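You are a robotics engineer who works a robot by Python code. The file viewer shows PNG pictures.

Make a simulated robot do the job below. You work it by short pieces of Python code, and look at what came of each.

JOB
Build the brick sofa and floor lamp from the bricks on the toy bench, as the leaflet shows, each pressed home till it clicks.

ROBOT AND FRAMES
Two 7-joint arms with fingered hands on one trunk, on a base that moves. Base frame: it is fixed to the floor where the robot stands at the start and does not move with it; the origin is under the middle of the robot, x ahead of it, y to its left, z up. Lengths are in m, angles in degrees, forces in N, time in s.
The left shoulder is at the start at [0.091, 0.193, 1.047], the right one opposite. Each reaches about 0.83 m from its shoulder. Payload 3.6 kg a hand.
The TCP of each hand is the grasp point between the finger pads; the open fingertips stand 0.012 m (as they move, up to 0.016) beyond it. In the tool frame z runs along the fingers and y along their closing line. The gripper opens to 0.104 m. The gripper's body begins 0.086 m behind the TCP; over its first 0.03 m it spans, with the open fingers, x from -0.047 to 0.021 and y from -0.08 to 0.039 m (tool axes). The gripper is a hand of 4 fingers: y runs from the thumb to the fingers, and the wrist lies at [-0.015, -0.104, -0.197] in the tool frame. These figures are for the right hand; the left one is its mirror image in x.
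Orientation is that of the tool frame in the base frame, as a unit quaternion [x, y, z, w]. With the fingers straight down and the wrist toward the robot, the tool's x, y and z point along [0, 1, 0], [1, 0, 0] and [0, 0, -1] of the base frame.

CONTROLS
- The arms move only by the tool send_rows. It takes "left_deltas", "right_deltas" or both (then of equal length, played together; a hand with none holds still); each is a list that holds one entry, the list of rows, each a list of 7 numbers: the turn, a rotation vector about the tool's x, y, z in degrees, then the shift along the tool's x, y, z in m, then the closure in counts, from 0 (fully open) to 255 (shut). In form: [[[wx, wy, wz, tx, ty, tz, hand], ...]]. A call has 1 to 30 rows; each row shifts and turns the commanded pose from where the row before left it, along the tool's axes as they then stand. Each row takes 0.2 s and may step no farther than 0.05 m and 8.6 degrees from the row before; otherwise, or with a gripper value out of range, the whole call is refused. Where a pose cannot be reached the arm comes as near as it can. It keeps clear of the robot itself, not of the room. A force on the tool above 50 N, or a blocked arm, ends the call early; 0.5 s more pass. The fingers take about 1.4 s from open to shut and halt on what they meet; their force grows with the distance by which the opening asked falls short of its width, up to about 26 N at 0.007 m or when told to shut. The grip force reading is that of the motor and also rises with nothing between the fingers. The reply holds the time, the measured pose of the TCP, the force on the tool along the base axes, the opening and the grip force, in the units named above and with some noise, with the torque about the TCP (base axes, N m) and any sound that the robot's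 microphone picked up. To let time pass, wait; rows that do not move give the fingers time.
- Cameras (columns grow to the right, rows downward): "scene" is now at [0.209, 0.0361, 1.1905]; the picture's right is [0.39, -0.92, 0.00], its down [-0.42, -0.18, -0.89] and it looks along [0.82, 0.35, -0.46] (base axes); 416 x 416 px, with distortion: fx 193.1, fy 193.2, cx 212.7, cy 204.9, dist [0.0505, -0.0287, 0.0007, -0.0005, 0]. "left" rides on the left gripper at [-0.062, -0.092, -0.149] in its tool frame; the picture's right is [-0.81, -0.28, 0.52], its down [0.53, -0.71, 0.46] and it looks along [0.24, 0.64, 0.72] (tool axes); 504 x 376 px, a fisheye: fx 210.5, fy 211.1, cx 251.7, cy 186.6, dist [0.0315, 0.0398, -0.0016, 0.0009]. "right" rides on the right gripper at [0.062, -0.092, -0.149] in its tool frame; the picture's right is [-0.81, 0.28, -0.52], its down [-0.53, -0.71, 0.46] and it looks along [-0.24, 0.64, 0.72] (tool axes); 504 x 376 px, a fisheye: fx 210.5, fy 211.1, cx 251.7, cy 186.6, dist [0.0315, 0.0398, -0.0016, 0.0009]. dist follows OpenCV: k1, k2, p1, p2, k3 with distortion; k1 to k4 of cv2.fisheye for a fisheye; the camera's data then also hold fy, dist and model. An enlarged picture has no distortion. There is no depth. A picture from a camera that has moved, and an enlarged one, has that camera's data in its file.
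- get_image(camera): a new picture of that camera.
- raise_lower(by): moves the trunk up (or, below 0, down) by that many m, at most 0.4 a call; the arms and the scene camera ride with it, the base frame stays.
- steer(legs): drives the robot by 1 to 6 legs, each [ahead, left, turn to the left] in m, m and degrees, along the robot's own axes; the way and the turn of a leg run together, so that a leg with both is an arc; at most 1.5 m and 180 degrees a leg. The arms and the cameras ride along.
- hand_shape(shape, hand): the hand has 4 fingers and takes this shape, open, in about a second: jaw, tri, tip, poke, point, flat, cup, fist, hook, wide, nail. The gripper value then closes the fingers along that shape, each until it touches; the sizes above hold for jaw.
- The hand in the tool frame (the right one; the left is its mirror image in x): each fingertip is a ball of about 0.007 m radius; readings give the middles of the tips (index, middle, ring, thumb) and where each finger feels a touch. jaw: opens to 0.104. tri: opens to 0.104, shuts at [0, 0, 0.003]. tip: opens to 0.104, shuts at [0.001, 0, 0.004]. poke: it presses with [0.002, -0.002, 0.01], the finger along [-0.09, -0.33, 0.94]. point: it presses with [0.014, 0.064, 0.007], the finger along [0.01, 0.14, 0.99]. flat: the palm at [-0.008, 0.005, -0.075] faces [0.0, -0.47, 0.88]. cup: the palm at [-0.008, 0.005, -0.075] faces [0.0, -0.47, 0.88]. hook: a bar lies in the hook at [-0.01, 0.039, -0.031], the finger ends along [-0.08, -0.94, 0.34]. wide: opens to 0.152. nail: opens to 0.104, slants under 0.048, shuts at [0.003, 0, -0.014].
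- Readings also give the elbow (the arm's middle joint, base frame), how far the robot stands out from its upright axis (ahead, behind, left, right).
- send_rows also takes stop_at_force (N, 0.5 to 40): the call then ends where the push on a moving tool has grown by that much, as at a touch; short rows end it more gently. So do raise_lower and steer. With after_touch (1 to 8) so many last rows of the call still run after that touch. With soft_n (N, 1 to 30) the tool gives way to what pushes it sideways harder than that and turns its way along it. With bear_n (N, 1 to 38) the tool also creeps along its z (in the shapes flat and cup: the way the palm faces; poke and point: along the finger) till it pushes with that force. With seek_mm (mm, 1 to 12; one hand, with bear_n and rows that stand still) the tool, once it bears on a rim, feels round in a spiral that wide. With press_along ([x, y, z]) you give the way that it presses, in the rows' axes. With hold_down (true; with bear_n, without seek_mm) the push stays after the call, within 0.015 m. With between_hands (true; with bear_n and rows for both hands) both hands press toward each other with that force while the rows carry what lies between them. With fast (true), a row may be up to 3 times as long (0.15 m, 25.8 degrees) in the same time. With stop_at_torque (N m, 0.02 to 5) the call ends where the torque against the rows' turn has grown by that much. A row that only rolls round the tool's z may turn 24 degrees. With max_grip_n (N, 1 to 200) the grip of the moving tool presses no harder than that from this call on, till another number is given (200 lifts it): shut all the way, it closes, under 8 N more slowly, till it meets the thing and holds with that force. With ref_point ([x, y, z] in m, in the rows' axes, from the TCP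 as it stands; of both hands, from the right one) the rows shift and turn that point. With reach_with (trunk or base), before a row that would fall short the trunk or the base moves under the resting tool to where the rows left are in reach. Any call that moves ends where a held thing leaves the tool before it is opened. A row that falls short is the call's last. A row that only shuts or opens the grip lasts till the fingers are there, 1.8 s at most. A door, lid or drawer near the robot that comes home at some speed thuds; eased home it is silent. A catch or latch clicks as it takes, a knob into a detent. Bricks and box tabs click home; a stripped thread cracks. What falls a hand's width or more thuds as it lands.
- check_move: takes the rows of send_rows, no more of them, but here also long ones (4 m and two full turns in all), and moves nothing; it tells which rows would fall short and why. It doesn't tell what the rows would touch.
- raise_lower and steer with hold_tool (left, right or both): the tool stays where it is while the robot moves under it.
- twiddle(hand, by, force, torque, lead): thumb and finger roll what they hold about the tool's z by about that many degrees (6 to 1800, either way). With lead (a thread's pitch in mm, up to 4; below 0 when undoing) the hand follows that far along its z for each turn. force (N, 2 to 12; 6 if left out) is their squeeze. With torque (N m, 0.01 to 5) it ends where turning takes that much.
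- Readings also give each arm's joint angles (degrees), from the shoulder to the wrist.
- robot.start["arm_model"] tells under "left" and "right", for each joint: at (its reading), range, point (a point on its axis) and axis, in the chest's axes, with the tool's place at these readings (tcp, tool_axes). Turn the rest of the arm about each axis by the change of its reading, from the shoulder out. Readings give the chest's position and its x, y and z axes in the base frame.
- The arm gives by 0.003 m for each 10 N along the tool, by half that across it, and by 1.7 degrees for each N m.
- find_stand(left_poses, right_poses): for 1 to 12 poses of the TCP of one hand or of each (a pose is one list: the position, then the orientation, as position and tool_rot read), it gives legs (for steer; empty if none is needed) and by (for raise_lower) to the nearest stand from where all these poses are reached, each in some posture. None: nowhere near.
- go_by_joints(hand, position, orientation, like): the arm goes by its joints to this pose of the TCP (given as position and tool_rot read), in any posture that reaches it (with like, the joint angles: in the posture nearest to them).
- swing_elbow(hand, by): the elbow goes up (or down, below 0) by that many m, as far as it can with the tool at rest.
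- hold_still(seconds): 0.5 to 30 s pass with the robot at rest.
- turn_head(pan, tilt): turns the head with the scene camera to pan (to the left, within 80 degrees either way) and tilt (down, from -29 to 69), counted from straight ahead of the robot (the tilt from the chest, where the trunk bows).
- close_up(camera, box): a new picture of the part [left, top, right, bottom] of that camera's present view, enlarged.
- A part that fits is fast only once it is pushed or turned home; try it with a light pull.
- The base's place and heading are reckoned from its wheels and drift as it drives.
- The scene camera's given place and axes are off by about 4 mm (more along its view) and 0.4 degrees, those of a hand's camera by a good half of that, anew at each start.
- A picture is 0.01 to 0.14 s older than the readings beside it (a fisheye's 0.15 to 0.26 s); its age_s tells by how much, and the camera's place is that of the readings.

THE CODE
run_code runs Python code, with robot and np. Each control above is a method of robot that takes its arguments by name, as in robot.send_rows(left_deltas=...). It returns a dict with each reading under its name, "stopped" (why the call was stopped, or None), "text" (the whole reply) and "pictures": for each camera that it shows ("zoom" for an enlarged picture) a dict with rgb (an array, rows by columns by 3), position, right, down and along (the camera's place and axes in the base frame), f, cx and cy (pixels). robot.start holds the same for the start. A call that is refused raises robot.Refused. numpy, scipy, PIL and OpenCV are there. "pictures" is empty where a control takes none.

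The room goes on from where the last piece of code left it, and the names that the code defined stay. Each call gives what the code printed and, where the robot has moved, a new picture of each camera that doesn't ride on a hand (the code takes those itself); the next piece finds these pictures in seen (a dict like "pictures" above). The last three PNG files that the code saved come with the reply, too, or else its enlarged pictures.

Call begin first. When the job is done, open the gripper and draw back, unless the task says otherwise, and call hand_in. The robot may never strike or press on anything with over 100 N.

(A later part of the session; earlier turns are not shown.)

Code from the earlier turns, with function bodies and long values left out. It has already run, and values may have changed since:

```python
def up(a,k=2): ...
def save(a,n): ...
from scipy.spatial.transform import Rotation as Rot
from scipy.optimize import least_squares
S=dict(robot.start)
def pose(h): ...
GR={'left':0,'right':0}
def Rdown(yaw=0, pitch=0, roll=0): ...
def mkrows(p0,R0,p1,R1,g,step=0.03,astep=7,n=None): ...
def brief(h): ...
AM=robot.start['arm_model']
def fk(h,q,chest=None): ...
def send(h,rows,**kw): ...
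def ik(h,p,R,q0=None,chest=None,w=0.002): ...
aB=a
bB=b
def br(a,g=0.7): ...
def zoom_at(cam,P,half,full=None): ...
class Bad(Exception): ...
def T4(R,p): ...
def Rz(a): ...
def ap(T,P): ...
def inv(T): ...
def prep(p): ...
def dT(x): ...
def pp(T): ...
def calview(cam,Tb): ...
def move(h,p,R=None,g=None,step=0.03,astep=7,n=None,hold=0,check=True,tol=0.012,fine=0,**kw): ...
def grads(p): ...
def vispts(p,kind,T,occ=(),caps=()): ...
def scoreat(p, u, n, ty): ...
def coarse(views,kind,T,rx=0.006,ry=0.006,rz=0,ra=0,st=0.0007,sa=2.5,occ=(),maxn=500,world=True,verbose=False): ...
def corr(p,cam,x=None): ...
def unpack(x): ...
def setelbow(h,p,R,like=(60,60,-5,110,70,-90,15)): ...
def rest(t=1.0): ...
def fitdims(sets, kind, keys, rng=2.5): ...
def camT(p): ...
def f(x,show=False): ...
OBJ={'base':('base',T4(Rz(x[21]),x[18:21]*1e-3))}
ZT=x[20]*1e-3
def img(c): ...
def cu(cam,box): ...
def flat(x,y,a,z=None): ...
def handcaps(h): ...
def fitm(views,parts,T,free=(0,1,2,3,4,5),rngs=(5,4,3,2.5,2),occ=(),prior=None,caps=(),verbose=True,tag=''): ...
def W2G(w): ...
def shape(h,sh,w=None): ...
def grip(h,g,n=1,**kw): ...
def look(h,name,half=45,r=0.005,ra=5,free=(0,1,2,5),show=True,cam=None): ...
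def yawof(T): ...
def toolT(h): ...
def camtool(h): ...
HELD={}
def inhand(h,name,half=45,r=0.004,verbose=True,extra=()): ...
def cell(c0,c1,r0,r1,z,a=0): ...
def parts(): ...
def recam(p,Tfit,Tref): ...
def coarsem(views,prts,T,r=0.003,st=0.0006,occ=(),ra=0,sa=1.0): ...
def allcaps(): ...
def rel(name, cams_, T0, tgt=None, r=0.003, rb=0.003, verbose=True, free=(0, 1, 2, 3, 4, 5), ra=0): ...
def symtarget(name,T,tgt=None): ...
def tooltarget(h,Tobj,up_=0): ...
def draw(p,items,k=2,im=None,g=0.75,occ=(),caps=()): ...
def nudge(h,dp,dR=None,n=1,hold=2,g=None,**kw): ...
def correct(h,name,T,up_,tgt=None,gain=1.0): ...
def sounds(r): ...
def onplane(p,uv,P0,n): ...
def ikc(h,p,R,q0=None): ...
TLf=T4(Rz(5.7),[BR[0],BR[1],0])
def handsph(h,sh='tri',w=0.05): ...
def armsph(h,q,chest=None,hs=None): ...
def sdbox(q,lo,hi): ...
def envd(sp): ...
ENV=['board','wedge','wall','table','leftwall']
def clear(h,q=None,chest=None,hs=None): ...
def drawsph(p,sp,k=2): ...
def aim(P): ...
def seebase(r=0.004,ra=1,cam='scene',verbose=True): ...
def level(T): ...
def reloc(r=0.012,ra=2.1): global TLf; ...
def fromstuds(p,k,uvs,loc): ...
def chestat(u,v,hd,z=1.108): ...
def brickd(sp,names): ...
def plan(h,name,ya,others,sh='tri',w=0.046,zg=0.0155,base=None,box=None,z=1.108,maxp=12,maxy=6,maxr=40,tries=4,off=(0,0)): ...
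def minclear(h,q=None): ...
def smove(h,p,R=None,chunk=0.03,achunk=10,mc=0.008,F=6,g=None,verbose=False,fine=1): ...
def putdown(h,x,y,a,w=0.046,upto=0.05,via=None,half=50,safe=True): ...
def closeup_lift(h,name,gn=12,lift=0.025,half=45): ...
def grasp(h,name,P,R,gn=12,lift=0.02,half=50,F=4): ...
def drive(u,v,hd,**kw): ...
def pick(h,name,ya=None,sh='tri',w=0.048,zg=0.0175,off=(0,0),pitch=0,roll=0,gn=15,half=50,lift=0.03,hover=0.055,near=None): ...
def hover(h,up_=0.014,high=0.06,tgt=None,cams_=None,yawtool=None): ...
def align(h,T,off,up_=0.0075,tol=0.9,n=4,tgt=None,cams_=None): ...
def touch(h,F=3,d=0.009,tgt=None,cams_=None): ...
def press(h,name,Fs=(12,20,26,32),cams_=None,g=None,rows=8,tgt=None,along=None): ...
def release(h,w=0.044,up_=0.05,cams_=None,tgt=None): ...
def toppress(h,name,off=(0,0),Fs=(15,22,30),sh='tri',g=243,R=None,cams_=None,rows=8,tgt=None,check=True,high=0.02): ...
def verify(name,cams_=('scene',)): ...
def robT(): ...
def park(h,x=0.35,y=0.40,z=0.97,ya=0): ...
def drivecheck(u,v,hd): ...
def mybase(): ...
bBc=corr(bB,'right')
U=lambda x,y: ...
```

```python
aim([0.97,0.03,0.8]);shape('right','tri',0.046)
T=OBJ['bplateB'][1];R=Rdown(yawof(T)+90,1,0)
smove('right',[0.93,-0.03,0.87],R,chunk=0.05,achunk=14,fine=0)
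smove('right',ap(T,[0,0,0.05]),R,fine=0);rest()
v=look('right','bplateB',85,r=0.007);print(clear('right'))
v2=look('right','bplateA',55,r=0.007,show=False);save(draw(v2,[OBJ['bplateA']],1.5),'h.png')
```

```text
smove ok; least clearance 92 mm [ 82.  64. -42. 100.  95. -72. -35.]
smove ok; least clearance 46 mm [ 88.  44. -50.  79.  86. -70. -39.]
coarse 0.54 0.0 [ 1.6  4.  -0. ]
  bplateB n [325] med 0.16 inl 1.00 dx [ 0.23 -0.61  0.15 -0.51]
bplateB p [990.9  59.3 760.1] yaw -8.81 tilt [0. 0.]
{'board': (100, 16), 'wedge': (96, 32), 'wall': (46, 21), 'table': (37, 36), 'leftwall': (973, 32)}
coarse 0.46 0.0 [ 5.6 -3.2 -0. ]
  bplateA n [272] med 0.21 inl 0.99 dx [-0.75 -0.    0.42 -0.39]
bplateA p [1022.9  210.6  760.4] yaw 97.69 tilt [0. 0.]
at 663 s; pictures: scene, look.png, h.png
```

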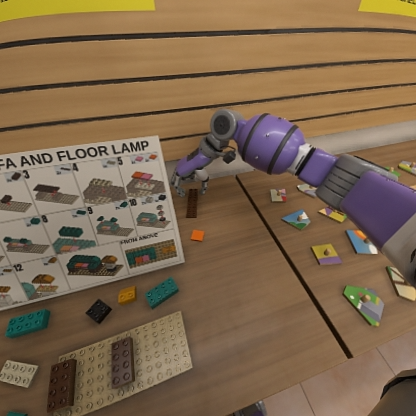

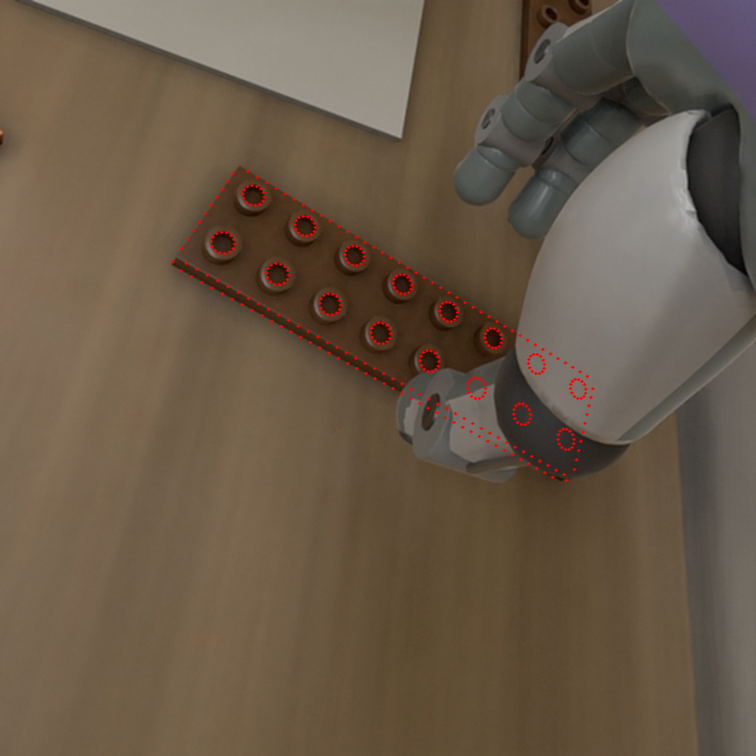

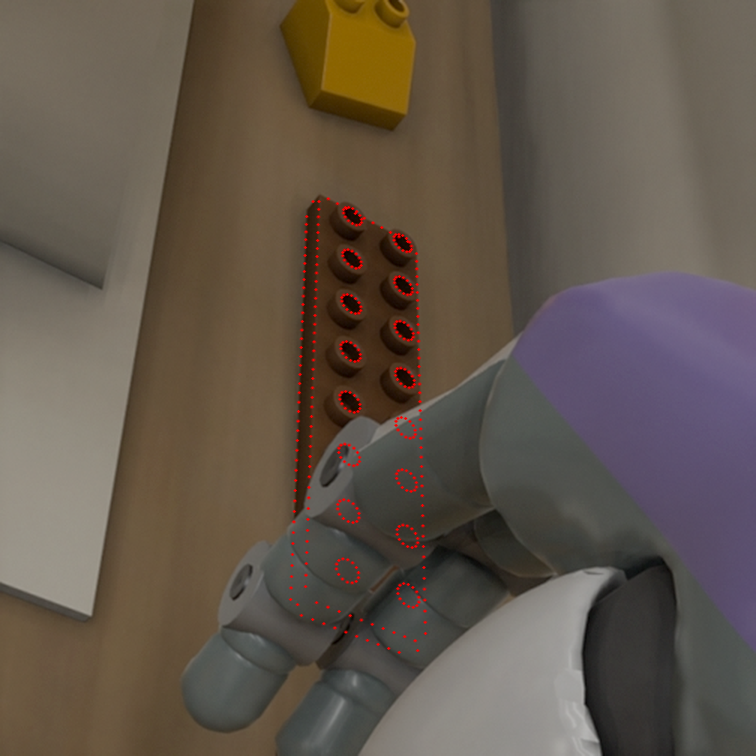

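```python
def thingrasp(h,name,P,R,gn=8,lift=0.012,half=85,zt=0.0125,bear=2):
    P=np.array([P[0],P[1],ZT+zt]);smove(h,P+[0,0,0.016],R,F=4)
    r=move(h,P+[0,0,0.003],R,step=0.004,stop_at_force=2.5)
    if r['stopped'] and pose(h)[0][2]>P[2]+0.004: raise Bad('early touch %s'%(pose(h)[0]-P))
    if not r['stopped']: r=nudge(h,[0,0,-0.008],n=8,hold=0,stop_at_force=2.5)
    print('touch',bool(r['stopped']),((pose(h)[0]-P)*1e3).round(1),S.get(h+'_touch'))
    HELD[h]=(name,inv(toolT(h))@OBJ[name][1]);g0=GR[h]
    al=[float(v) for v in R.T@np.array([0,0,-1.])]
    send(h,[[0,0,0,0,0,0,g0]]*3,bear_n=bear,press_along=al);print(S.get(h+'_mean force'),S.get(h+'_touch'))
    r=send(h,[[0,0,0,0,0,0,255]]*3,bear_n=bear,max_grip_n=gn,press_along=al);rest(0.5);print('width',S[h+'_grip_width'],'force',S[h+'_grasp_force'],S.get(h+'_touch'),S[h+'_mean force'],sounds(r))
    r=nudge(h,[0,0,lift],n=max(2,int(lift/0.004)),hold=0);rest(0.8);print('lifted: width',S[h+'_grip_width'],S[h+'_grasp_force'],S.get(h+'_touch'),sounds(r))
    return inhand(h,name,half)
T=OBJ['bplateB'][1];T[2,3]=ZT
v=thingrasp('right','bplateB',T[:3,3],Rdown(yawof(T)+90,1,0))
```

```text
smove ok; least clearance 44 mm [ 86.  44. -50.  77.  85. -68. -41.]
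touch True [-1.2  1.2  1.6] [[0.0131, 0.0315, 0.0116], [-0.013, 0.0296, 0.0117], None, None]
[-0.37, -0.07, 1.66] [[0.013, 0.0316, 0.0116], None, None, None]
width 0.0242 force 5.4 [[0.0086, 0.0152, 0.0064], [-0.0085, 0.0143, 0.0073], None, [-0.0001, -0.0166, 0.0072]] [0.62, 0.5, 2.97] ['stops so far: 3']
lifted: width 0.0002 7.8 [[0.0086, 0.0152, 0.0064], [-0.0085, 0.0143, 0.0073], None, [-0.0001, -0.0166, 0.0072]] ['stops so far: 3', 'stopped in row 3 (right hand): the held thing left the tool; the commanded pose is now the measured one']
coarse 0.20 5.0 [-2.4 -3.2 -2.4]
  bplateB n [337] med 0.14 inl 0.96 dx [ 0.71  0.76 -8.29  0.47 -0.2  -3.36]
bplateB p [991.4  56.4 759.1] yaw -7.18 tilt [-0.25 -0.45] in tool [ 0.4 -3.  24.8]
at 674 s; pictures: scene, look.png
```

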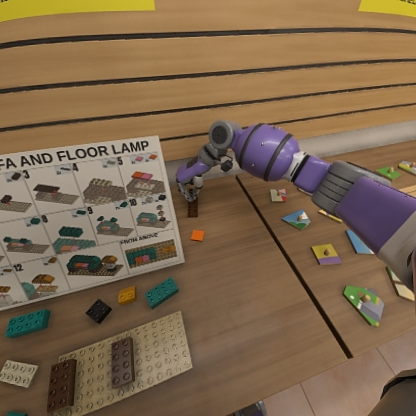

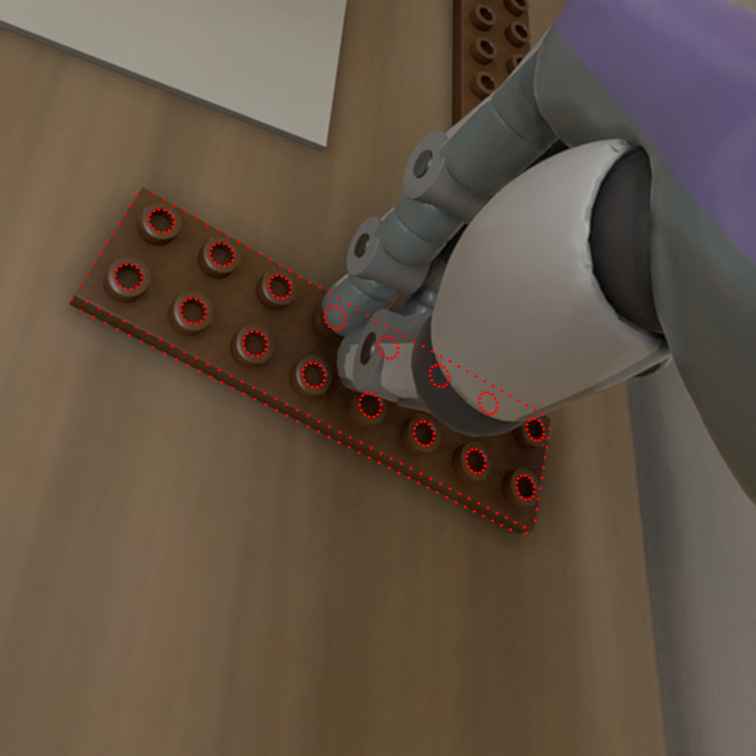

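```python
def upd(r):
    if 'left_position' in r:
        for k_ in('left_touch','right_touch','heard'): S.pop(k_,None)
    S.update({k:v for k,v in r.items() if k!='pictures'}); return r
HELD.pop('right');OBJ['bplateB']=('p28',flat(0.9914,0.0564,-7.2))
nudge('right',[0,0,0.025],n=4);shape('right','nail',0.042);rest(0.8);print(S['right_fingertips'],S['right_grip_width'])
v=look('right','bplateB',85)
def nailgrasp(h,name,P,R,gn=5,lift=0.016,half=85,bear=3):
    tp=np.array(S[h+'_fingertips']);mid=(tp[0]+tp[3])/2;o=R@np.array([mid[0],mid[1],-0.005]);P=np.array([P[0],P[1],ZT])-o
    smove(h,P+[0,0,0.02],R,F=4)
    r=move(h,P+[0,0,0.004],R,step=0.004,stop_at_force=2.5)
    if r['stopped'] and pose(h)[0][2]>P[2]+0.005: raise Bad('early touch %s'%(pose(h)[0]-P))
    if not r['stopped']: r=nudge(h,[0,0,-0.009],n=9,hold=0,stop_at_force=2.5)
    print('touch',bool(r['stopped']),((pose(h)[0]-P)*1e3).round(1),S.get(h+'_touch'))
    HELD[h]=(name,inv(toolT(h))@OBJ[name][1]);g0=GR[h];al=[float(v) for v in R.T@np.array([0,0,-1.])]
    send(h,[[0,0,0,0,0,0,g0]]*4,bear_n=bear,press_along=al);print(S.get(h+'_mean force'),S.get(h+'_touch'))
    r=send(h,[[0,0,0,0,0,0,255]]*3,bear_n=bear,max_grip_n=gn,press_along=al);rest(0.5);print('width',S[h+'_grip_width'],'force',S[h+'_grasp_force'],S.get(h+'_touch'),S[h+'_fingertips'],S[h+'_mean force'],sounds(r))
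    r=nudge(h,[0,0,lift],n=max(2,int(lift/0.006)),hold=0);rest(0.8);print('lifted: width',S[h+'_grip_width'],S[h+'_grasp_force'],S.get(h+'_touch'),sounds(r))
    return inhand(h,name,half)
T=OBJ['bplateB'][1];T[2,3]=ZT
v=nailgrasp('right','bplateB',T[:3,3],Rdown(yawof(T)+90,0,0))
```

```text
[[0.0013, 0.0279, -0.0144], [-0.0094, -0.0036, -0.0471], [-0.0247, -0.0079, -0.0556], [0.0014, -0.0288, -0.0148]] 0.0427
coarse 0.55 0.0 [ 0.  0. -0.]
  bplateB n [306] med 0.14 inl 0.99 dx [-0.33 -0.37  0.42  0.14]
bplateB p [991.   56.1 760.4] yaw -7.06 tilt [0. 0.]
smove ok; least clearance 40 mm [ 84.  43. -48.  76.  86. -67. -45.]
touch True [ 1.1 -0.6 -1.3] [[0.0051, 0.0255, -0.0063], None, None, None]
[-0.12, 0.08, 2.63] [[0.0049, 0.024, -0.006], None, None, [-0.002, -0.0223, -0.0067]]
width 0.0274 force 5.0 [[0.0011, 0.0149, -0.0099], None, None, [-0.0004, -0.0168, -0.0093]] [[0.0021, 0.0203, -0.0135], [-0.0084, -0.0038, -0.0526], [-0.025, -0.0073, -0.0608], [0.002, -0.0218, -0.0144]] [0.19, -0.62, 3.29] ['stops so far: 3']
lifted: width 0.026 5.1 [[0.0016, 0.0157, -0.0101], None, None, [0.0003, -0.0156, -0.01]] ['stops so far: 3']
coarse 0.41 2.5 [-0.8 -0.8 -1.6]
  bplateB n [260] med 0.16 inl 0.95 dx [ 0.68  0.09 -0.11 -0.38 -3.75 -1.89]
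bplateB p [991.9  56.3 774.6] yaw -6.45 tilt [-3.7   0.62] in tool [ 2.6 -0.7 -4.6]
at 689 s; pictures: scene, look.png
```

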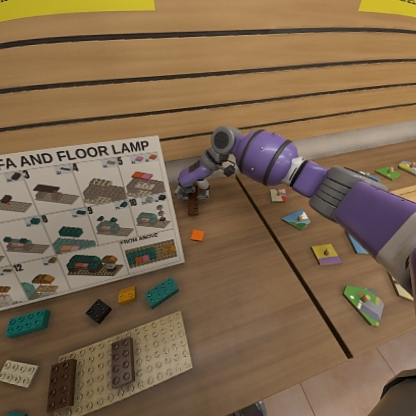

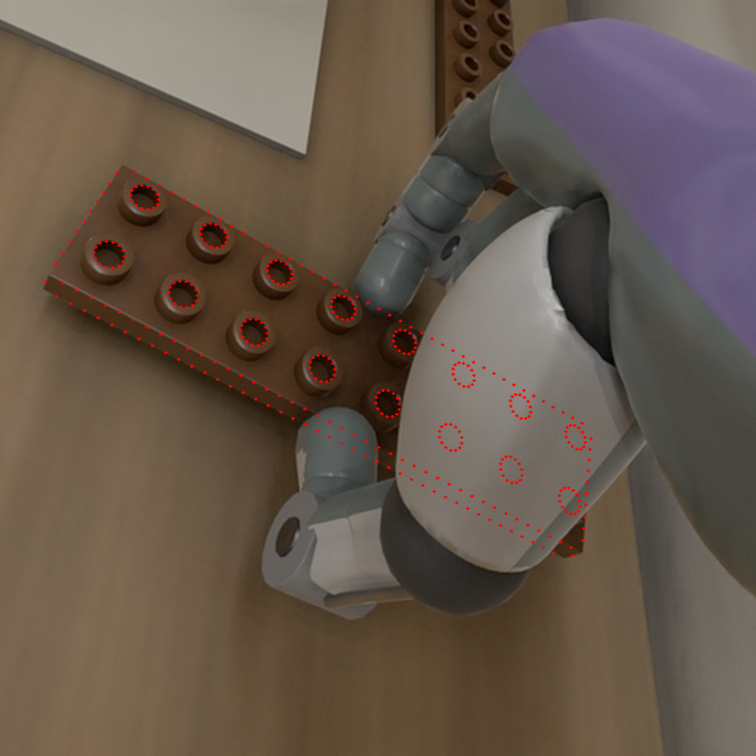

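```python
rest(3);v=inhand('right','bplateB',85,r=0.002)
smove('right',pose('right')[0]+[-0.02,-0.02,0.035],fine=0);rest();v=inhand('right','bplateB',85,r=0.002)
def uv2w(u,v): return ap(TLf,[u,v,0])[:2]
print(uv2w(-0.02,-0.185))
```

```text
coarse 0.46 0.0 [0. 0. 0.]
  bplateB n [260] med 0.14 inl 0.95 dx [-0.02  0.01 -0.14  0.06  0.01 -0.  ]
bplateB p [991.9  56.3 774.5] yaw -6.45 tilt [-3.7   0.56] in tool [ 2.6 -0.7 -4.5]
smove ok; least clearance 52 mm [ 83.  48. -45.  84.  87. -70. -42.]
coarse 0.30 2.5 [ 0.8 -1.6 -0.8]
  bplateB n [271] med 0.24 inl 0.93 dx [ 0.55  0.76  0.21  6.47 -3.39 -2.07]
bplateB p [972.9  35.5 809.5] yaw -5.67 tilt [-7.89 -5.97] in tool [ 1.3 -1.5 -4. ]
[ 0.7817 -0.089 ]
at 696 s; pictures: scene, look.png
```

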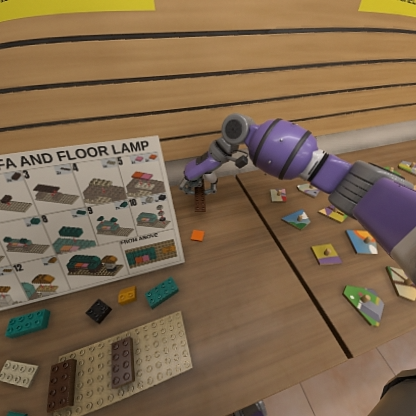

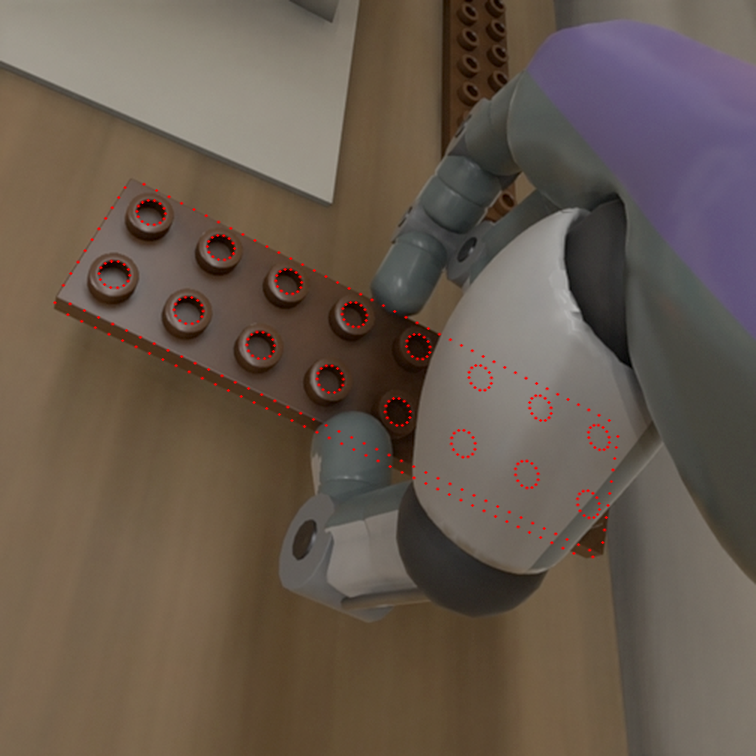

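```python
print(S['right_fingertips'],S['right_grip_width'],S.get('right_touch'))
r=nudge('right',[0,0,-0.033],n=9,hold=0);rest(0.8);print(sounds(r),S['right_fingertips'],S['right_grip_width'],S.get('right_touch'))
v=inhand('right','bplateB',85,r=0.002)
r=grip('right',255,n=3,max_grip_n=9);rest(0.8);print(sounds(r),S['right_fingertips'],S['right_grip_width'],S['right_grasp_force'],S.get('right_touch'))
v=inhand('right','bplateB',85,r=0.002)
a=zoom_at('scene',pose('right')[0],20);save(br(up(a['rgb'],2)),'h.png')
```

```text
[[0.0026, 0.0199, -0.014], [-0.0086, -0.0029, -0.0576], [-0.0251, -0.0049, -0.064], [0.0013, -0.0231, -0.0141]] 0.0269 [[-0.0015, 0.0158, -0.0089], None, None, [-0.0005, -0.0173, -0.0089]]
['stops so far: 3'] [[0.0023, 0.0203, -0.0146], [-0.0086, -0.0029, -0.0576], [-0.0251, -0.0049, -0.064], [0.0013, -0.0231, -0.0141]] 0.0262 [[-0.0017, 0.015, -0.0089], None, None, [-0.0014, -0.0171, -0.0076]]
coarse 0.38 0.0 [ 0.8  1.6 -0.8]
  bplateB n [266] med 0.21 inl 0.94 dx [-0.24 -0.8   0.86 -2.03 -0.58 -0.78]
bplateB p [973.3  36.8 775.6] yaw -6.51 tilt [-8.27 -3.9 ] in tool [ 0.8 -0.7 -4.2]
['stops so far: 3'] [[0.0021, 0.0201, -0.0138], [-0.0084, -0.0029, -0.0582], [-0.0251, -0.0041, -0.065], [0.0021, -0.0227, -0.0142]] 0.0256 8.8 [[-0.0016, 0.0146, -0.009], None, None, [-0.0016, -0.0167, -0.0069]]
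coarse 0.43 0.0 [ 0.   0.  -0.8]
  bplateB n [259] med 0.21 inl 0.96 dx [-0.04 -0.2   0.58 -1.09 -0.37 -0.22]
bplateB p [973.2  36.7 775.5] yaw -6.87 tilt [-8.53 -2.76] in tool [ 0.8 -0.9 -4. ]
at 700 s; pictures: scene, look.png, h.png
```

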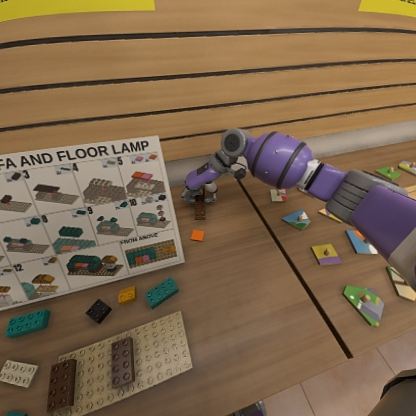

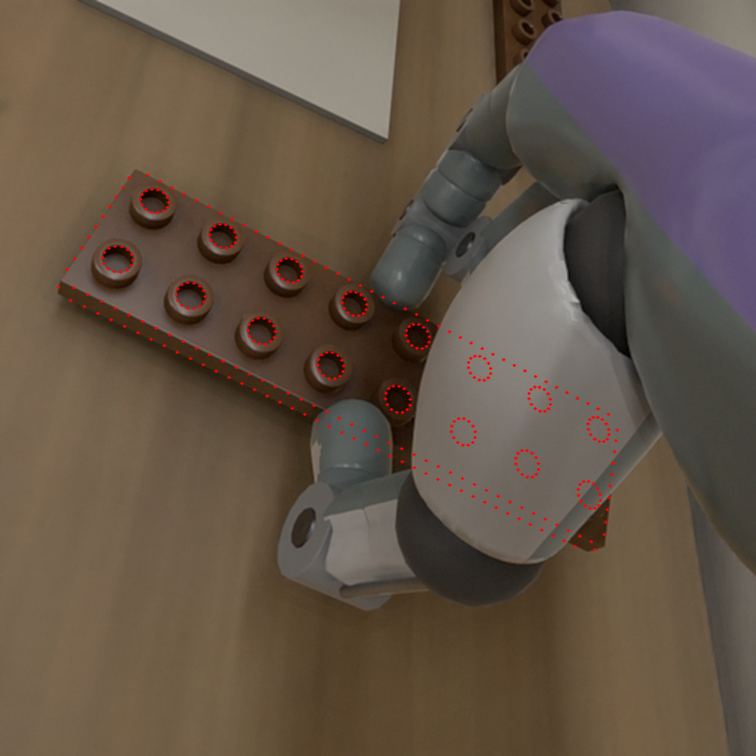

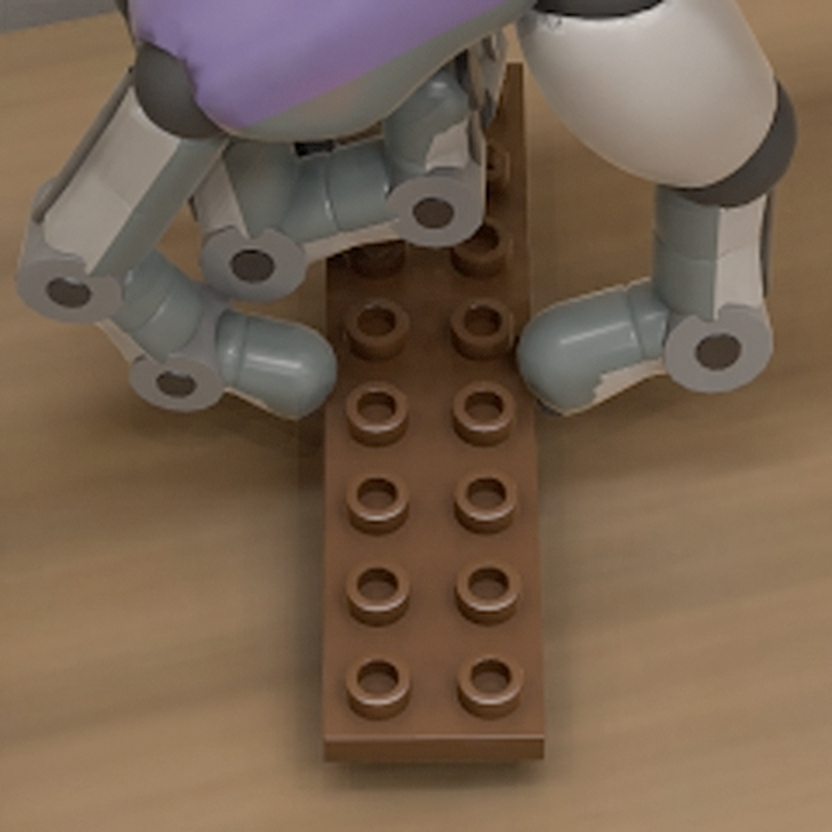

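```python
def lowput(h,x,y,R=None,w=0.042,via=(),half=85,zc=None):
    name=HELD[h][0];R=pose(h)[1] if R is None else R;z=pose(h)[0][2] if zc is None else zc;o=R@HELD[h][1][:3,3]
    for pv in list(via)+[(x,y)]:
        smove(h,[pv[0]-o[0],pv[1]-o[1],z],R,chunk=0.05,achunk=15,fine=0)
    rest(0.8);inhand(h,name,half,r=0.003);T=OBJ[name][1];d=T[2,3]-ZT
    r=nudge(h,[0,0,-(d+0.006)],n=int((d+0.006)/0.0015),hold=0,stop_at_force=2.5);print('touch',bool(r['stopped']),S[h+'_contact_force'])
    T=toolT(h)@HELD[h][1];OBJ[name]=(OBJ[name][0],flat(T[0,3],T[1,3],yawof(T)))
    r=grip(h,W2G(w));rest(0.5);print(sounds(r));HELD.pop(h)
    nudge(h,[0,0,0.04],n=7,hold=0);rest(0.8);return look(h,name,half)
nudge('right',[0,0,0.006],n=2)
x_,y_=uv2w(-0.02,-0.185)
v=lowput('right',x_,y_,Rdown(90),via=[(0.95,-0.05)])
```

```text
smove ok; least clearance 80 mm [ 74.  58. -42.  85.  97. -70. -58.]
smove ok; least clearance 122 mm [ 47.  92. -42. 125. 106. -38. -51.]
coarse 0.37 2.5 [-3.2 -2.4 -2.4]
  bplateB n [258] med 0.19 inl 0.88 dx [ 0.9  -0.47  1.17 -0.64 -4.64 -2.52]
bplateB p [779.4 -88.3 780.4] yaw -0.74 tilt [-12.77  -2.51] in tool [ 2.8 -3.7 -2.3]
touch True [0.1, 0.2, 0.0]
['stops so far: 3']
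coarse 0.36 0.0 [ 0.   2.4 -0. ]
  bplateB n [292] med 0.24 inl 0.90 dx [ 0.54  0.23 -0.38  1.6 ]
bplateB p [781.5 -89.2 759.6] yaw 0.88 tilt [0. 0.]
at 723 s; pictures: scene, look.png
```

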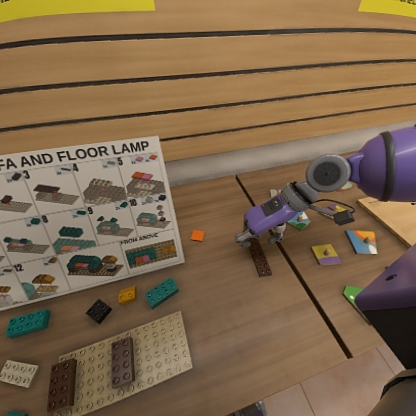

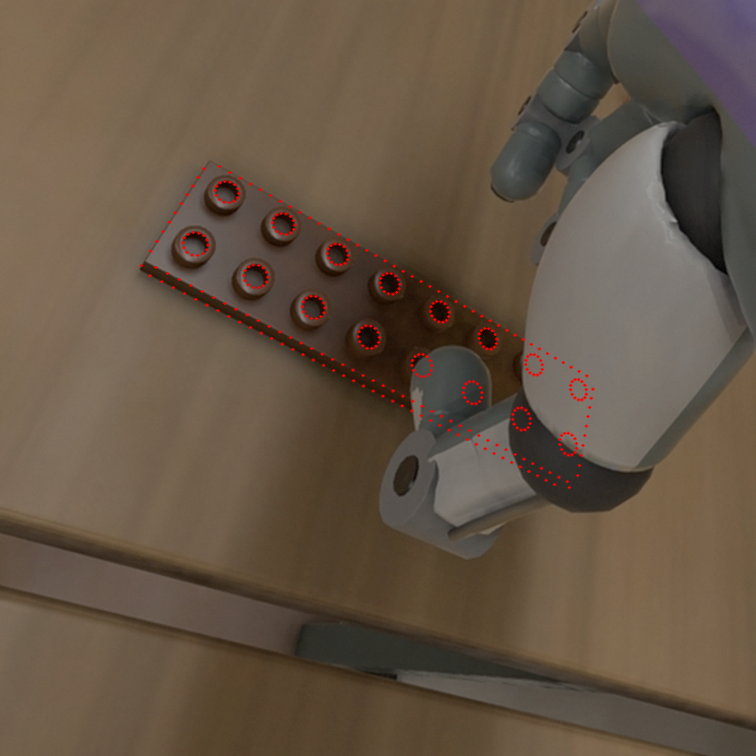

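```python
nudge('right',[0,0,0.06],n=5,hold=0);shape('right','poke');rest(0.8);print(S['right_fingertips'])
_hs=handsph
def handsph(h,sh='tri',w=0.05):
    if sh not in('poke','point'): return _hs(h,sh,w)
    s=list(_hs('right','tip',0.0)[:14]);tp=np.array(S[h+'_fingertips'])*([1,1,1] if h=='right' else [-1,1,1])
    for t in np.linspace(0,1,6): s.append(list(tp[0]*(1-t)+np.array([0.008,0.025,-0.065])*t)+[0.008+0.005*t])
    for t in np.linspace(0,1,3): s.append(list(tp[3]*(1-t)+np.array([0,-0.04,-0.05])*t)+[0.011])
    for x_ in(-.009,-.026):
        for y_ in(0,0.015,0.03): s.append([x_,y_,-0.04,0.011])
    s.append([.066,-.1,-.158,.026]);s=np.array(s)
    if h=='left': s[:,0]*=-1
    return s
smove('right',[0.9,-0.05,0.87],Rdown(85,-20,-15),chunk=0.05,achunk=14,fine=0);aim(pose('right')[0])
a=zoom_at('scene',pose('right')[0]+[0,0,0.04],50);save(drawsph(a,armsph('right',S['right_joint angles']),2),'h.png')
T=OBJ['bplateA'][1];print(ap(inv(TLf),T[:3,3]))
for ya,pt,ro in[(85,-20,-15),(90,-20,-20),(80,-25,-10)]:
    R=Rdown(ya,pt,ro);P=ap(T,[-0.048,0,0.0142])-R@np.array(S['right_fingertips'][0]);q=ik('right',P,R);print(q,clear('right',q[0]))
```

```text
[[0.0017, -0.0004, 0.0037], [-0.009, -0.0047, -0.0464], [-0.0248, -0.0071, -0.0556], [0.0057, -0.0038, -0.0411]]
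smove ok; least clearance 134 mm [ 57.  90. -40. 116. 131. -28. -73.]
[0.2525 0.0865 0.7604]
(array([ 88.2794,  38.4914, -62.9918,  71.9774,  98.8087, -33.6747, -58.5236]), np.float64(8.844121902582137e-06), np.float64(0.003880866988686251)) {'board': (66, 40), 'wedge': (66, 30), 'wall': (16, 39), 'table': (7, 25), 'leftwall': (903, 36)}
(array([ 87.1681,  38.8071, -62.1251,  72.7004, 100.4351, -33.0486, -65.9595]), np.float64(9.08253270875151e-06), np.float64(0.003275406311165236)) {'board': (74, 40), 'wedge': (61, 30), 'wall': (21, 39), 'table': (7, 25), 'leftwall': (903, 36)}
(array([ 86.2696,  38.9247, -61.6238,  70.909 , 106.4909, -31.1403, -60.8434]), np.float64(9.294920848202005e-06), np.float64(0.003328145306402027)) {'board': (70, 40), 'wedge': (73, 30), 'wall': (12, 39), 'table': (7, 25), 'leftwall': (908, 36)}
at 735 s; pictures: scene, h.png
```

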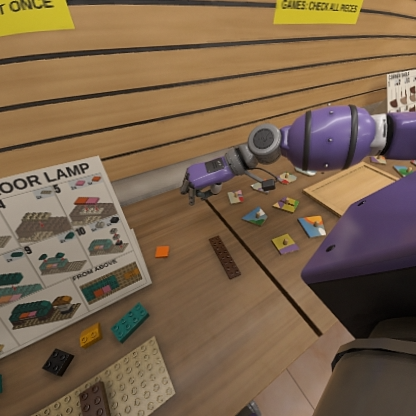

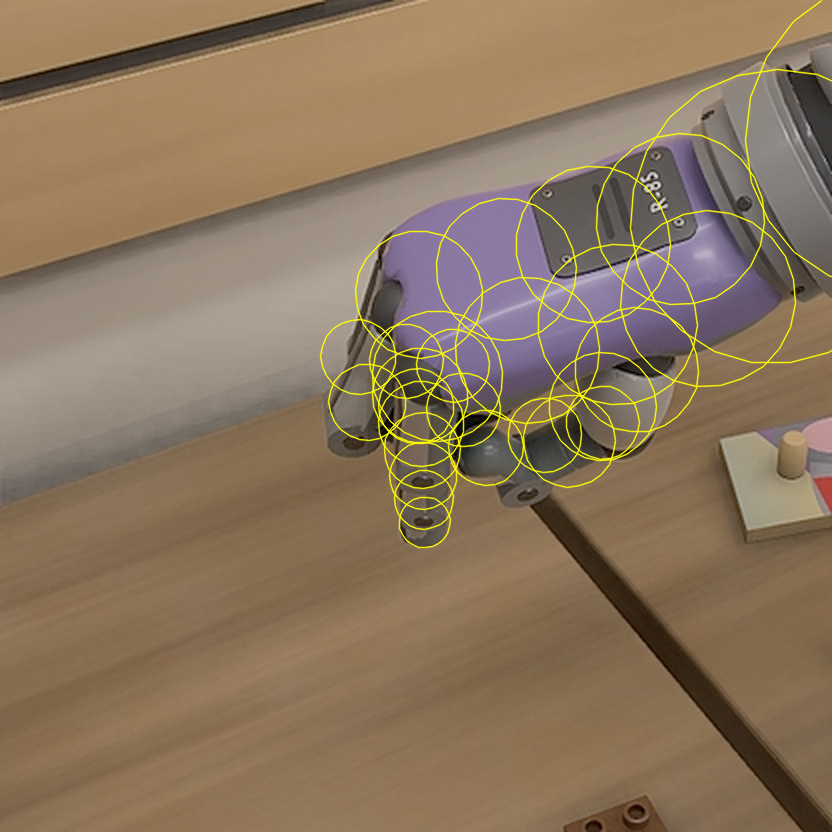

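```python
R=Rdown(92,-20,-25);tipv=R@np.array(S['right_fingertips'][0])
T=OBJ['bplateA'][1];T[2,3]=ZT
smove('right',ap(T,[-0.11,0.01,0.05])-tipv,R,fine=0)
smove('right',ap(T,[-0.048,0,0.03])-tipv,R);rest();aim([1.0,0.05,0.78])
v=look('right','bplateA',70,r=0.003);T=OBJ['bplateA'][1];T[2,3]=ZT
move('right',ap(T,[-0.048,0,0.021])-tipv,R,step=0.004,stop_at_force=2)
r=nudge('right',[0,0,-0.012],n=12,hold=0,stop_at_force=2);print(bool(r['stopped']),ap(inv(T),pose('right')[0]+tipv)*1e3,S.get('right_touch'),clear('right'))
def drag(h,d,F=2,step=0.004):
    p0,R0=pose(h);al=[float(v) for v in R0.T@np.array([0,0,-1.])];rows=mkrows(p0,R0,p0+np.array(d),R0,GR[h],step=step)
    r=send(h,rows,bear_n=F,press_along=al);print('drag',r['stopped'],((pose(h)[0]-p0)*1e3).round(1),S[h+'_contact_force'],r.get('heard'));return r
drag('right',-0.05*TLf[:3,1]);rest(0.8)
OBJ['bplateA']=('p28',T4(np.eye(3),-0.05*TLf[:3,1])@T);v=look('right','bplateA',80,r=0.007)
```

```text
smove ok; least clearance 34 mm [ 78.  47. -47.  83.  97. -39. -68.]
smove ok; least clearance 25 mm [ 82.  38. -52.  78.  89. -35. -62.]
coarse 0.69 0.0 [ 0.8  0.8 -0. ]
  bplateA n [463] med 0.28 inl 0.96 dx [-1.54  1.02  0.78 -0.02]
bplateA p [1021.2  209.7  760.7] yaw 97.66 tilt [0. 0.]
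True [-47.2582   1.5069  13.7892] [[0.0071, 0.0014, 0.0059], None, None, None] {'board': (73, 40), 'wedge': (53, 30), 'wall': (30, 39), 'table': (5, 25), 'leftwall': (903, 36)}
drag None [  4.3 -51.   -1.6] [-0.1, 0.3, 0.4] None
coarse 0.55 0.0 [ 2.4  0.  -0. ]
  bplateA n [393] med 0.36 inl 0.88 dx [-2.83  2.36  1.18 -0.15]
bplateA p [1024.4  159.2  761.1] yaw 97.51 tilt [0. 0.]
at 762 s; pictures: scene, look.png
```

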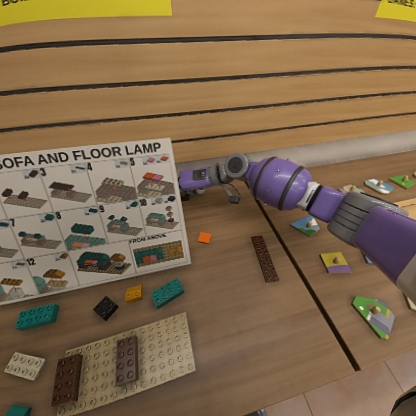

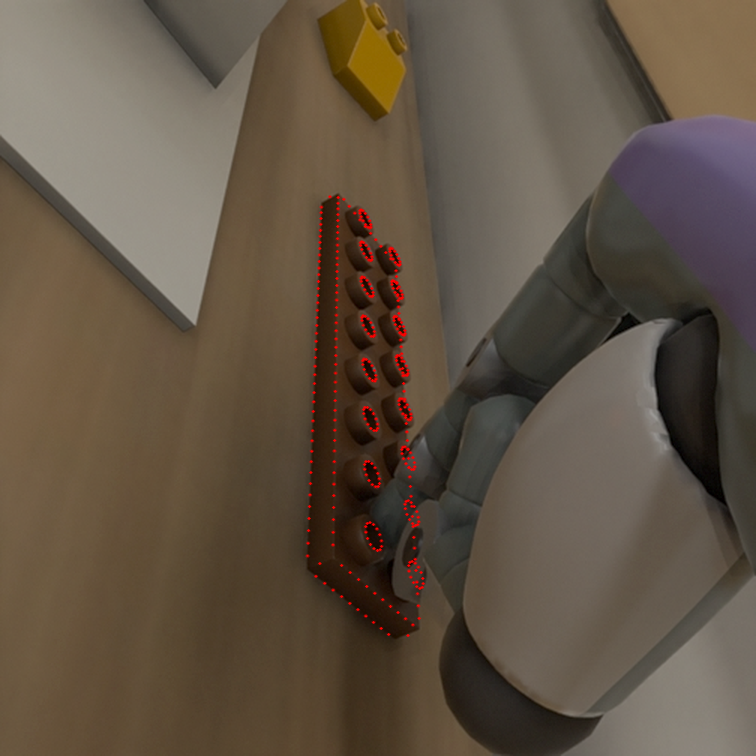

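```python
U_,V_=TLf[:3,0],TLf[:3,1]
def tipuv(h='right'): p,R=pose(h);return ap(inv(TLf),p+R@np.array(S[h+'_fingertips'][0]))
print(tipuv())
drag('right',-0.06*V_-0.005*U_);drag('right',-0.05*V_-0.03*U_);drag('right',-0.005*V_-0.08*U_);rest(0.5);print(tipuv())
a=zoom_at('scene',pose('right')[0],60);save(br(up(a['rgb'],2)),'h.png')
```

```text
[ 0.2482 -0.0105  0.7723]
drag None [  2.7 -59.8  -1.1] [-0.3, -0.6, 2.5] None
drag None [-24.  -51.4   2.9] [0.7, 0.8, 2.2] None
drag None [-79.8 -16.2  -1.1] [0.1, -0.2, 1.8] None
[ 0.133  -0.1286  0.7737]
at 775 s; pictures: scene, h.png
```

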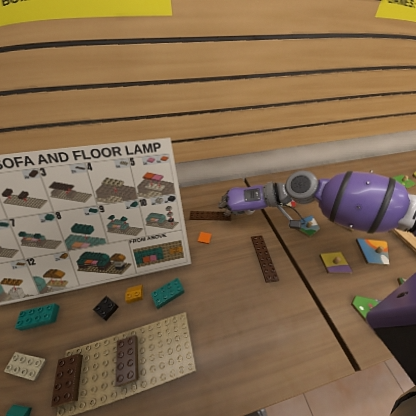

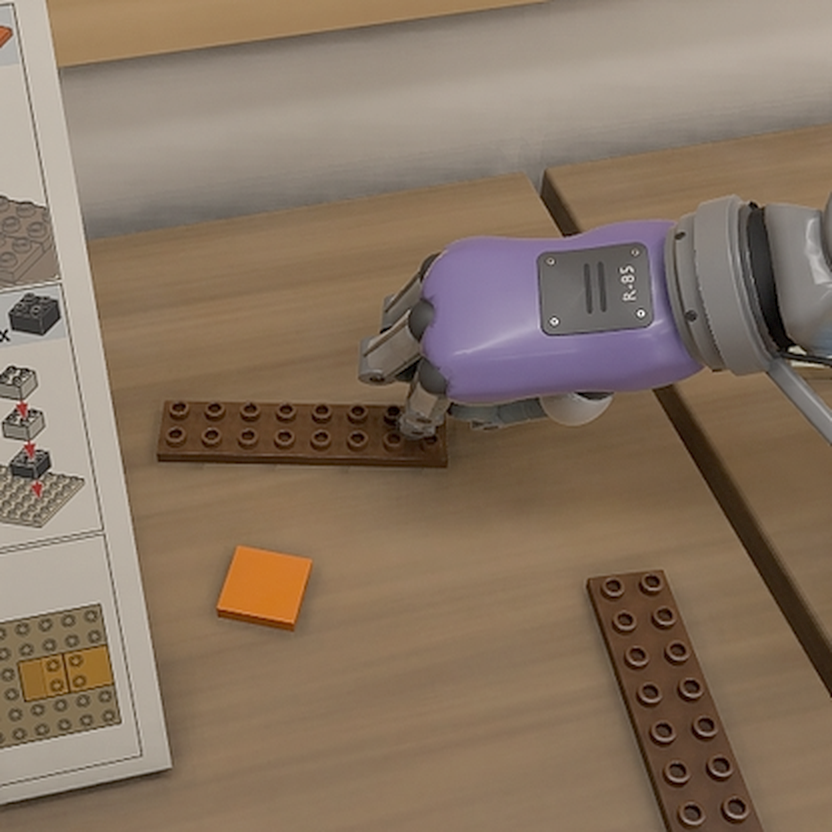

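```python
drag('right',-0.02*V_);nudge('right',[0,0,0.03],n=6,hold=0);smove('right',pose('right')[0]+0.06*U_-0.03*V_+[0,0,0.02],fine=0);rest()
x_,y_=uv2w(0.147,-0.103);OBJ['bplateA']=('p28',flat(x_,y_,80));v=look('right','bplateA',45,r=0.008,ra=10,cam='scene',free=(0,1,5))
v=look('right','yslopeB',25,r=0.005,show=False,free=(0,1,5));save(draw(v,[OBJ['yslopeB']],1.5),'h.png')
T=OBJ['yslopeB'][1];print(ap(inv(TLf),T[:3,3]))
def planpoke(h,P,z=1.108,base=None,yr=(60,125),pr_=(-50,0),rr=(-50,0),others=()):
    hs=handsph(h,'poke');tp=np.array(S[h+'_fingertips'][0]);m=AM[h];lo=np.array([a for a,b in m['range']])+8;hi=np.array([b for a,b in m['range']])-8;lo[3]=25;ch=chestat(*(base or mybase()),z)
    lb=np.r_[lo,yr[0],pr_[0],rr[0]];ub=np.r_[hi,yr[1],pr_[1],rr[1]]
    def f(x):
        Pq,Rq,_=fk(h,x[:7],ch);R=Rdown(*x[7:]);sp=armsph(h,x[:7],ch,hs);d=envd(sp);mg=np.where(np.arange(len(sp))<14,0.06,0.035)
        return np.r_[(Pq+Rq@tp-P)*1000,np.degrees(Rot.from_matrix(R.T@Rq).as_rotvec())*3,(np.maximum(mg[:,None]-d[:,[0,1,2,4]],0)*60).ravel(),np.maximum(np.where(sp[:,3]>0.0095,0.014,0.002)-d[:,3],0)*200,x[8]*.03,x[9]*.01,(x[3]-70)*0.004]
    s=least_squares(f,np.clip(np.r_[S[h+'_joint angles'],95,-30,-30],lb+1e-3,ub-1e-3),bounds=(lb,ub),max_nfev=80);x=s.x
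    print('cost %.1f err %.1f'%(s.cost,np.linalg.norm(s.fun[:3])),x.round(),clear(h,x[:7],ch,hs));return x
for z_ in(1.108,1.058):
    planpoke('right',ap(T,[-0.026,0,0.012]),z_);planpoke('right',ap(T,[-0.008,0,0.029]),z_)
```

```text
drag None [  3.1 -18.8  -1. ] [0.9, 0.9, 1.0] None
smove ok; least clearance 83 mm [ 54.  66. -24.  91. 117. -46. -87.]
coarse 0.66 5.0 [ 4.   1.6 -0. ]
  bplateA n [475] med 0.18 inl 0.94 dx [-0.3   0.86 -1.06]
bplateA p [937.   14.7 759.9] yaw 83.94 tilt [0. 0.]
coarse 0.75 0.0 [-1.6  5.6 -0. ]
  yslopeB n [109] med 0.37 inl 0.79 dx [-0.95  1.12 -0.21]
yslopeB p [998.5 340.8 759.9] yaw -62.36 tilt [0. 0.]
[0.2425 0.2186 0.7599]
cost 56.8 err 1.6 [  94.    5.  -71.   28.  156.  -42. -118.  100.  -40.  -18.] {'board': (-26, 7), 'wedge': (-14, 40), 'wall': (38, 37), 'table': (5, 25), 'leftwall': (720, 25)}
cost 30.3 err 0.9 [  92.    9.  -66.   33.  156.  -44. -127.  109.  -42.  -29.] {'board': (-4, 7), 'wedge': (7, 40), 'wall': (36, 37), 'table': (17, 40), 'leftwall': (735, 25)}
cost 35.4 err 1.1 [ 100.   11.  -74.   39.  156.  -42. -114.  107.  -42.  -21.] {'board': (-1, 7), 'wedge': (-5, 40), 'wall': (29, 10), 'table': (5, 25), 'leftwall': (719, 25)}
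cost 19.0 err 0.6 [  97.   15.  -68.   46.  156.  -40. -118.  108.  -46.  -25.] {'board': (19, 7), 'wedge': (9, 40), 'wall': (32, 10), 'table': (14, 40), 'leftwall': (735, 25)}
at 783 s; pictures: scene, look.png, h.png
```

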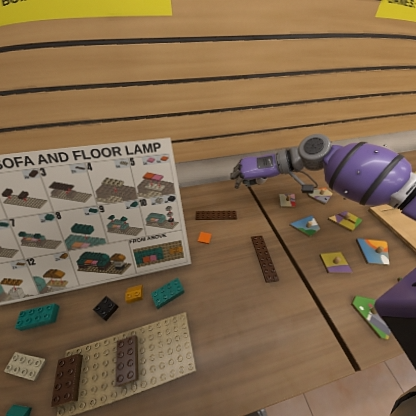

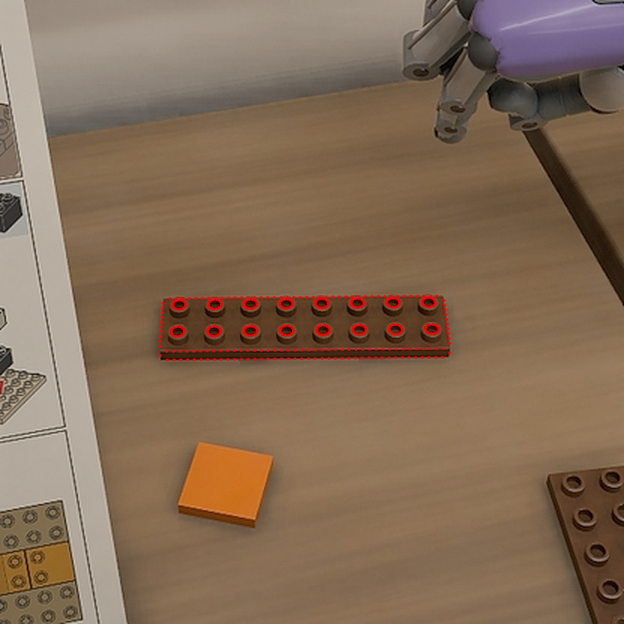

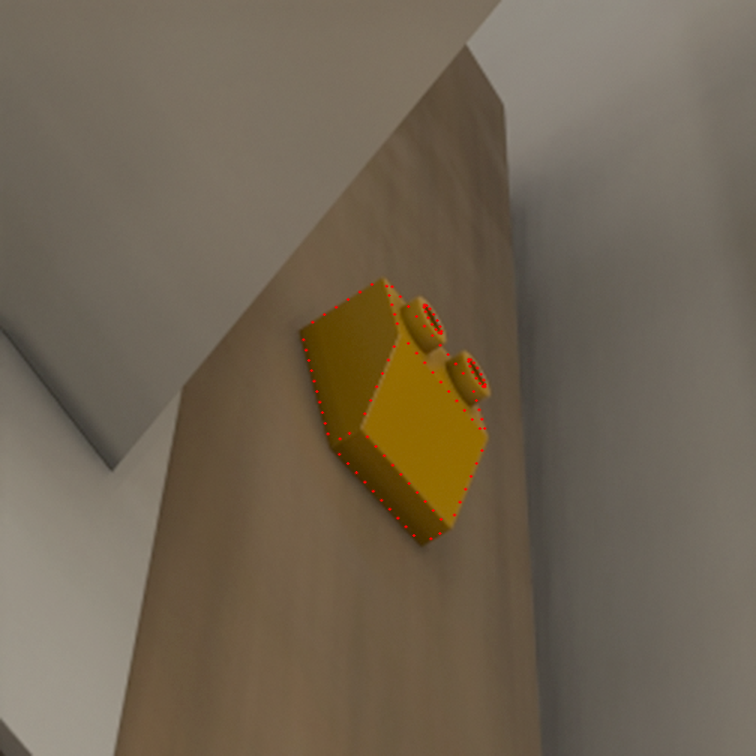

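```python
move('left',pose('left')[0]+[0,0,0.08],step=0.015)
r=upd(robot.raise_lower(by=-0.11,hold_tool='right',stop_at_force=10));print(r['stopped'],S['chest position'],S['chest axes'],S['stands out'],S['robot x, y, heading'],sounds(r));print(clear('left'),clear('right'),S['right_elbow'],S['left_elbow'])
_chestat=chestat
def chestat(u,v,hd,z=None):
    if z is not None: return _chestat(u,v,hd,z)
    c=TLf@T4(Rz(hd),[u,v,0])@inv(robT())@T4(np.array(S['chest axes']).T,S['chest position']);return c[:3,3],c[:3,:3]
T=OBJ['yslopeB'][1]
xp=planpoke('right',ap(T,[-0.011,0,0.028]),None)
for b in[(-0.44,-0.05,25),(-0.46,-0.10,35)]: planpoke('right',ap(T,[-0.011,0,0.028]),None,b)
```

```text
None [0.4372, 0.0677, 1.0053] [[0.7325, 0.2809, -0.6201], [-0.3581, 0.9337, 0.0], [0.579, 0.2221, 0.7845]] [0.591, 0.295, 0.51, 0.576] [0.3561, 0.0385, 20.8] ['stops so far: 3']
{'board': (227, 34), 'wedge': (252, 34), 'wall': (451, 32), 'table': (149, 36), 'leftwall': (517, 21)} {'board': (172, 30), 'wedge': (239, 36), 'wall': (85, 39), 'table': (56, 25), 'leftwall': (1124, 36)} [0.6817, -0.3693, 0.9345] [0.1459, 0.418, 1.1087]
cost 15.5 err 0.4 [ 105.   22.  -74.   59.  156.  -34. -111.  112.  -44.  -28.] {'board': (36, 7), 'wedge': (9, 40), 'wall': (28, 10), 'table': (13, 40), 'leftwall': (732, 25)}
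cost 14.3 err 0.3 [ 103.   32.  -70.   64.  153.  -30. -109.  114.  -42.  -30.] {'board': (40, 8), 'wedge': (10, 40), 'wall': (28, 10), 'table': (14, 40), 'leftwall': (732, 25)}
cost 14.3 err 0.3 [ 101.   38.  -65.   61.  153.  -30. -110.  114.  -42.  -30.] {'board': (41, 8), 'wedge': (10, 40), 'wall': (28, 10), 'table': (14, 40), 'leftwall': (732, 25)}
at 792 s; pictures: scene
```

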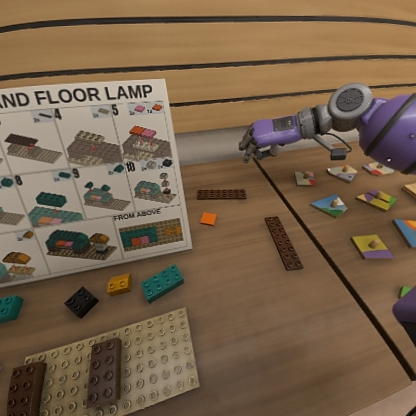

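```python
tp=np.array(S['right_fingertips'][0]);Pg=ap(T,[-0.011,0,0.028])
def simpath(h,pts,R,q=None):
    m=np.full(5,9.);idx=[0]*5;q=S[h+'_joint angles'] if q is None else q;em=0
    for P in pts:
        q,e1,e2=ik(h,P,R,q);em=max(em,e1);d=envd(armsph(h,q));
        for i in range(5):
            if d[:,i].min()<m[i]: m[i]=d[:,i].min();idx[i]=int(d[:,i].argmin())
    return dict(zip(ENV[:4],zip((m*1e3).round().tolist(),idx))),round(em,4),q.round()
for ypr in[(112,-44,-28),(110,-35,-20),(108,-32,-15),(104,-35,-10),(100,-40,-5),(112,-30,-22)]:
    R=Rdown(*ypr);print(ypr,simpath('right',[Pg-R@tp-V_*d+[0,0,0.006] for d in(0.25,0.2,0.15,0.1,0.05,0)]+[Pg-R@tp],R))
```

```text
(112, -44, -28) ({'board': (25.0, 7), 'wedge': (9.0, 40), 'wall': (28.0, 10), 'table': (-3.0, 4)}, np.float64(0.0), array([ 92.,  13., -40.,  59., 113., -46., -92.]))
(110, -35, -20) ({'board': (13.0, 7), 'wedge': (8.0, 40), 'wall': (12.0, 10), 'table': (20.0, 25)}, np.float64(0.0), array([100.,  12., -45.,  53., 106., -53., -82.]))
(108, -32, -15) ({'board': (5.0, 7), 'wedge': (7.0, 40), 'wall': (3.0, 10), 'table': (20.0, 25)}, np.float64(0.0), array([103.,  10., -46.,  48., 105., -56., -78.]))
(104, -35, -10) ({'board': (10.0, 7), 'wedge': (9.0, 40), 'wall': (-2.0, 10), 'table': (20.0, 25)}, np.float64(0.0), array([103.,  10., -45.,  46., 108., -57., -77.]))
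(100, -40, -5) ({'board': (17.0, 7), 'wedge': (12.0, 40), 'wall': (-6.0, 10), 'table': (20.0, 25)}, np.float64(0.0), array([101.,   9., -43.,  43., 112., -57., -79.]))
(112, -30, -22) ({'board': (5.0, 7), 'wedge': (5.0, 40), 'wall': (14.0, 10), 'table': (20.0, 25)}, np.float64(0.0), array([101.,  12., -47.,  54., 102., -53., -80.]))
at 792 s; pictures: none, as the robot has not moved
```

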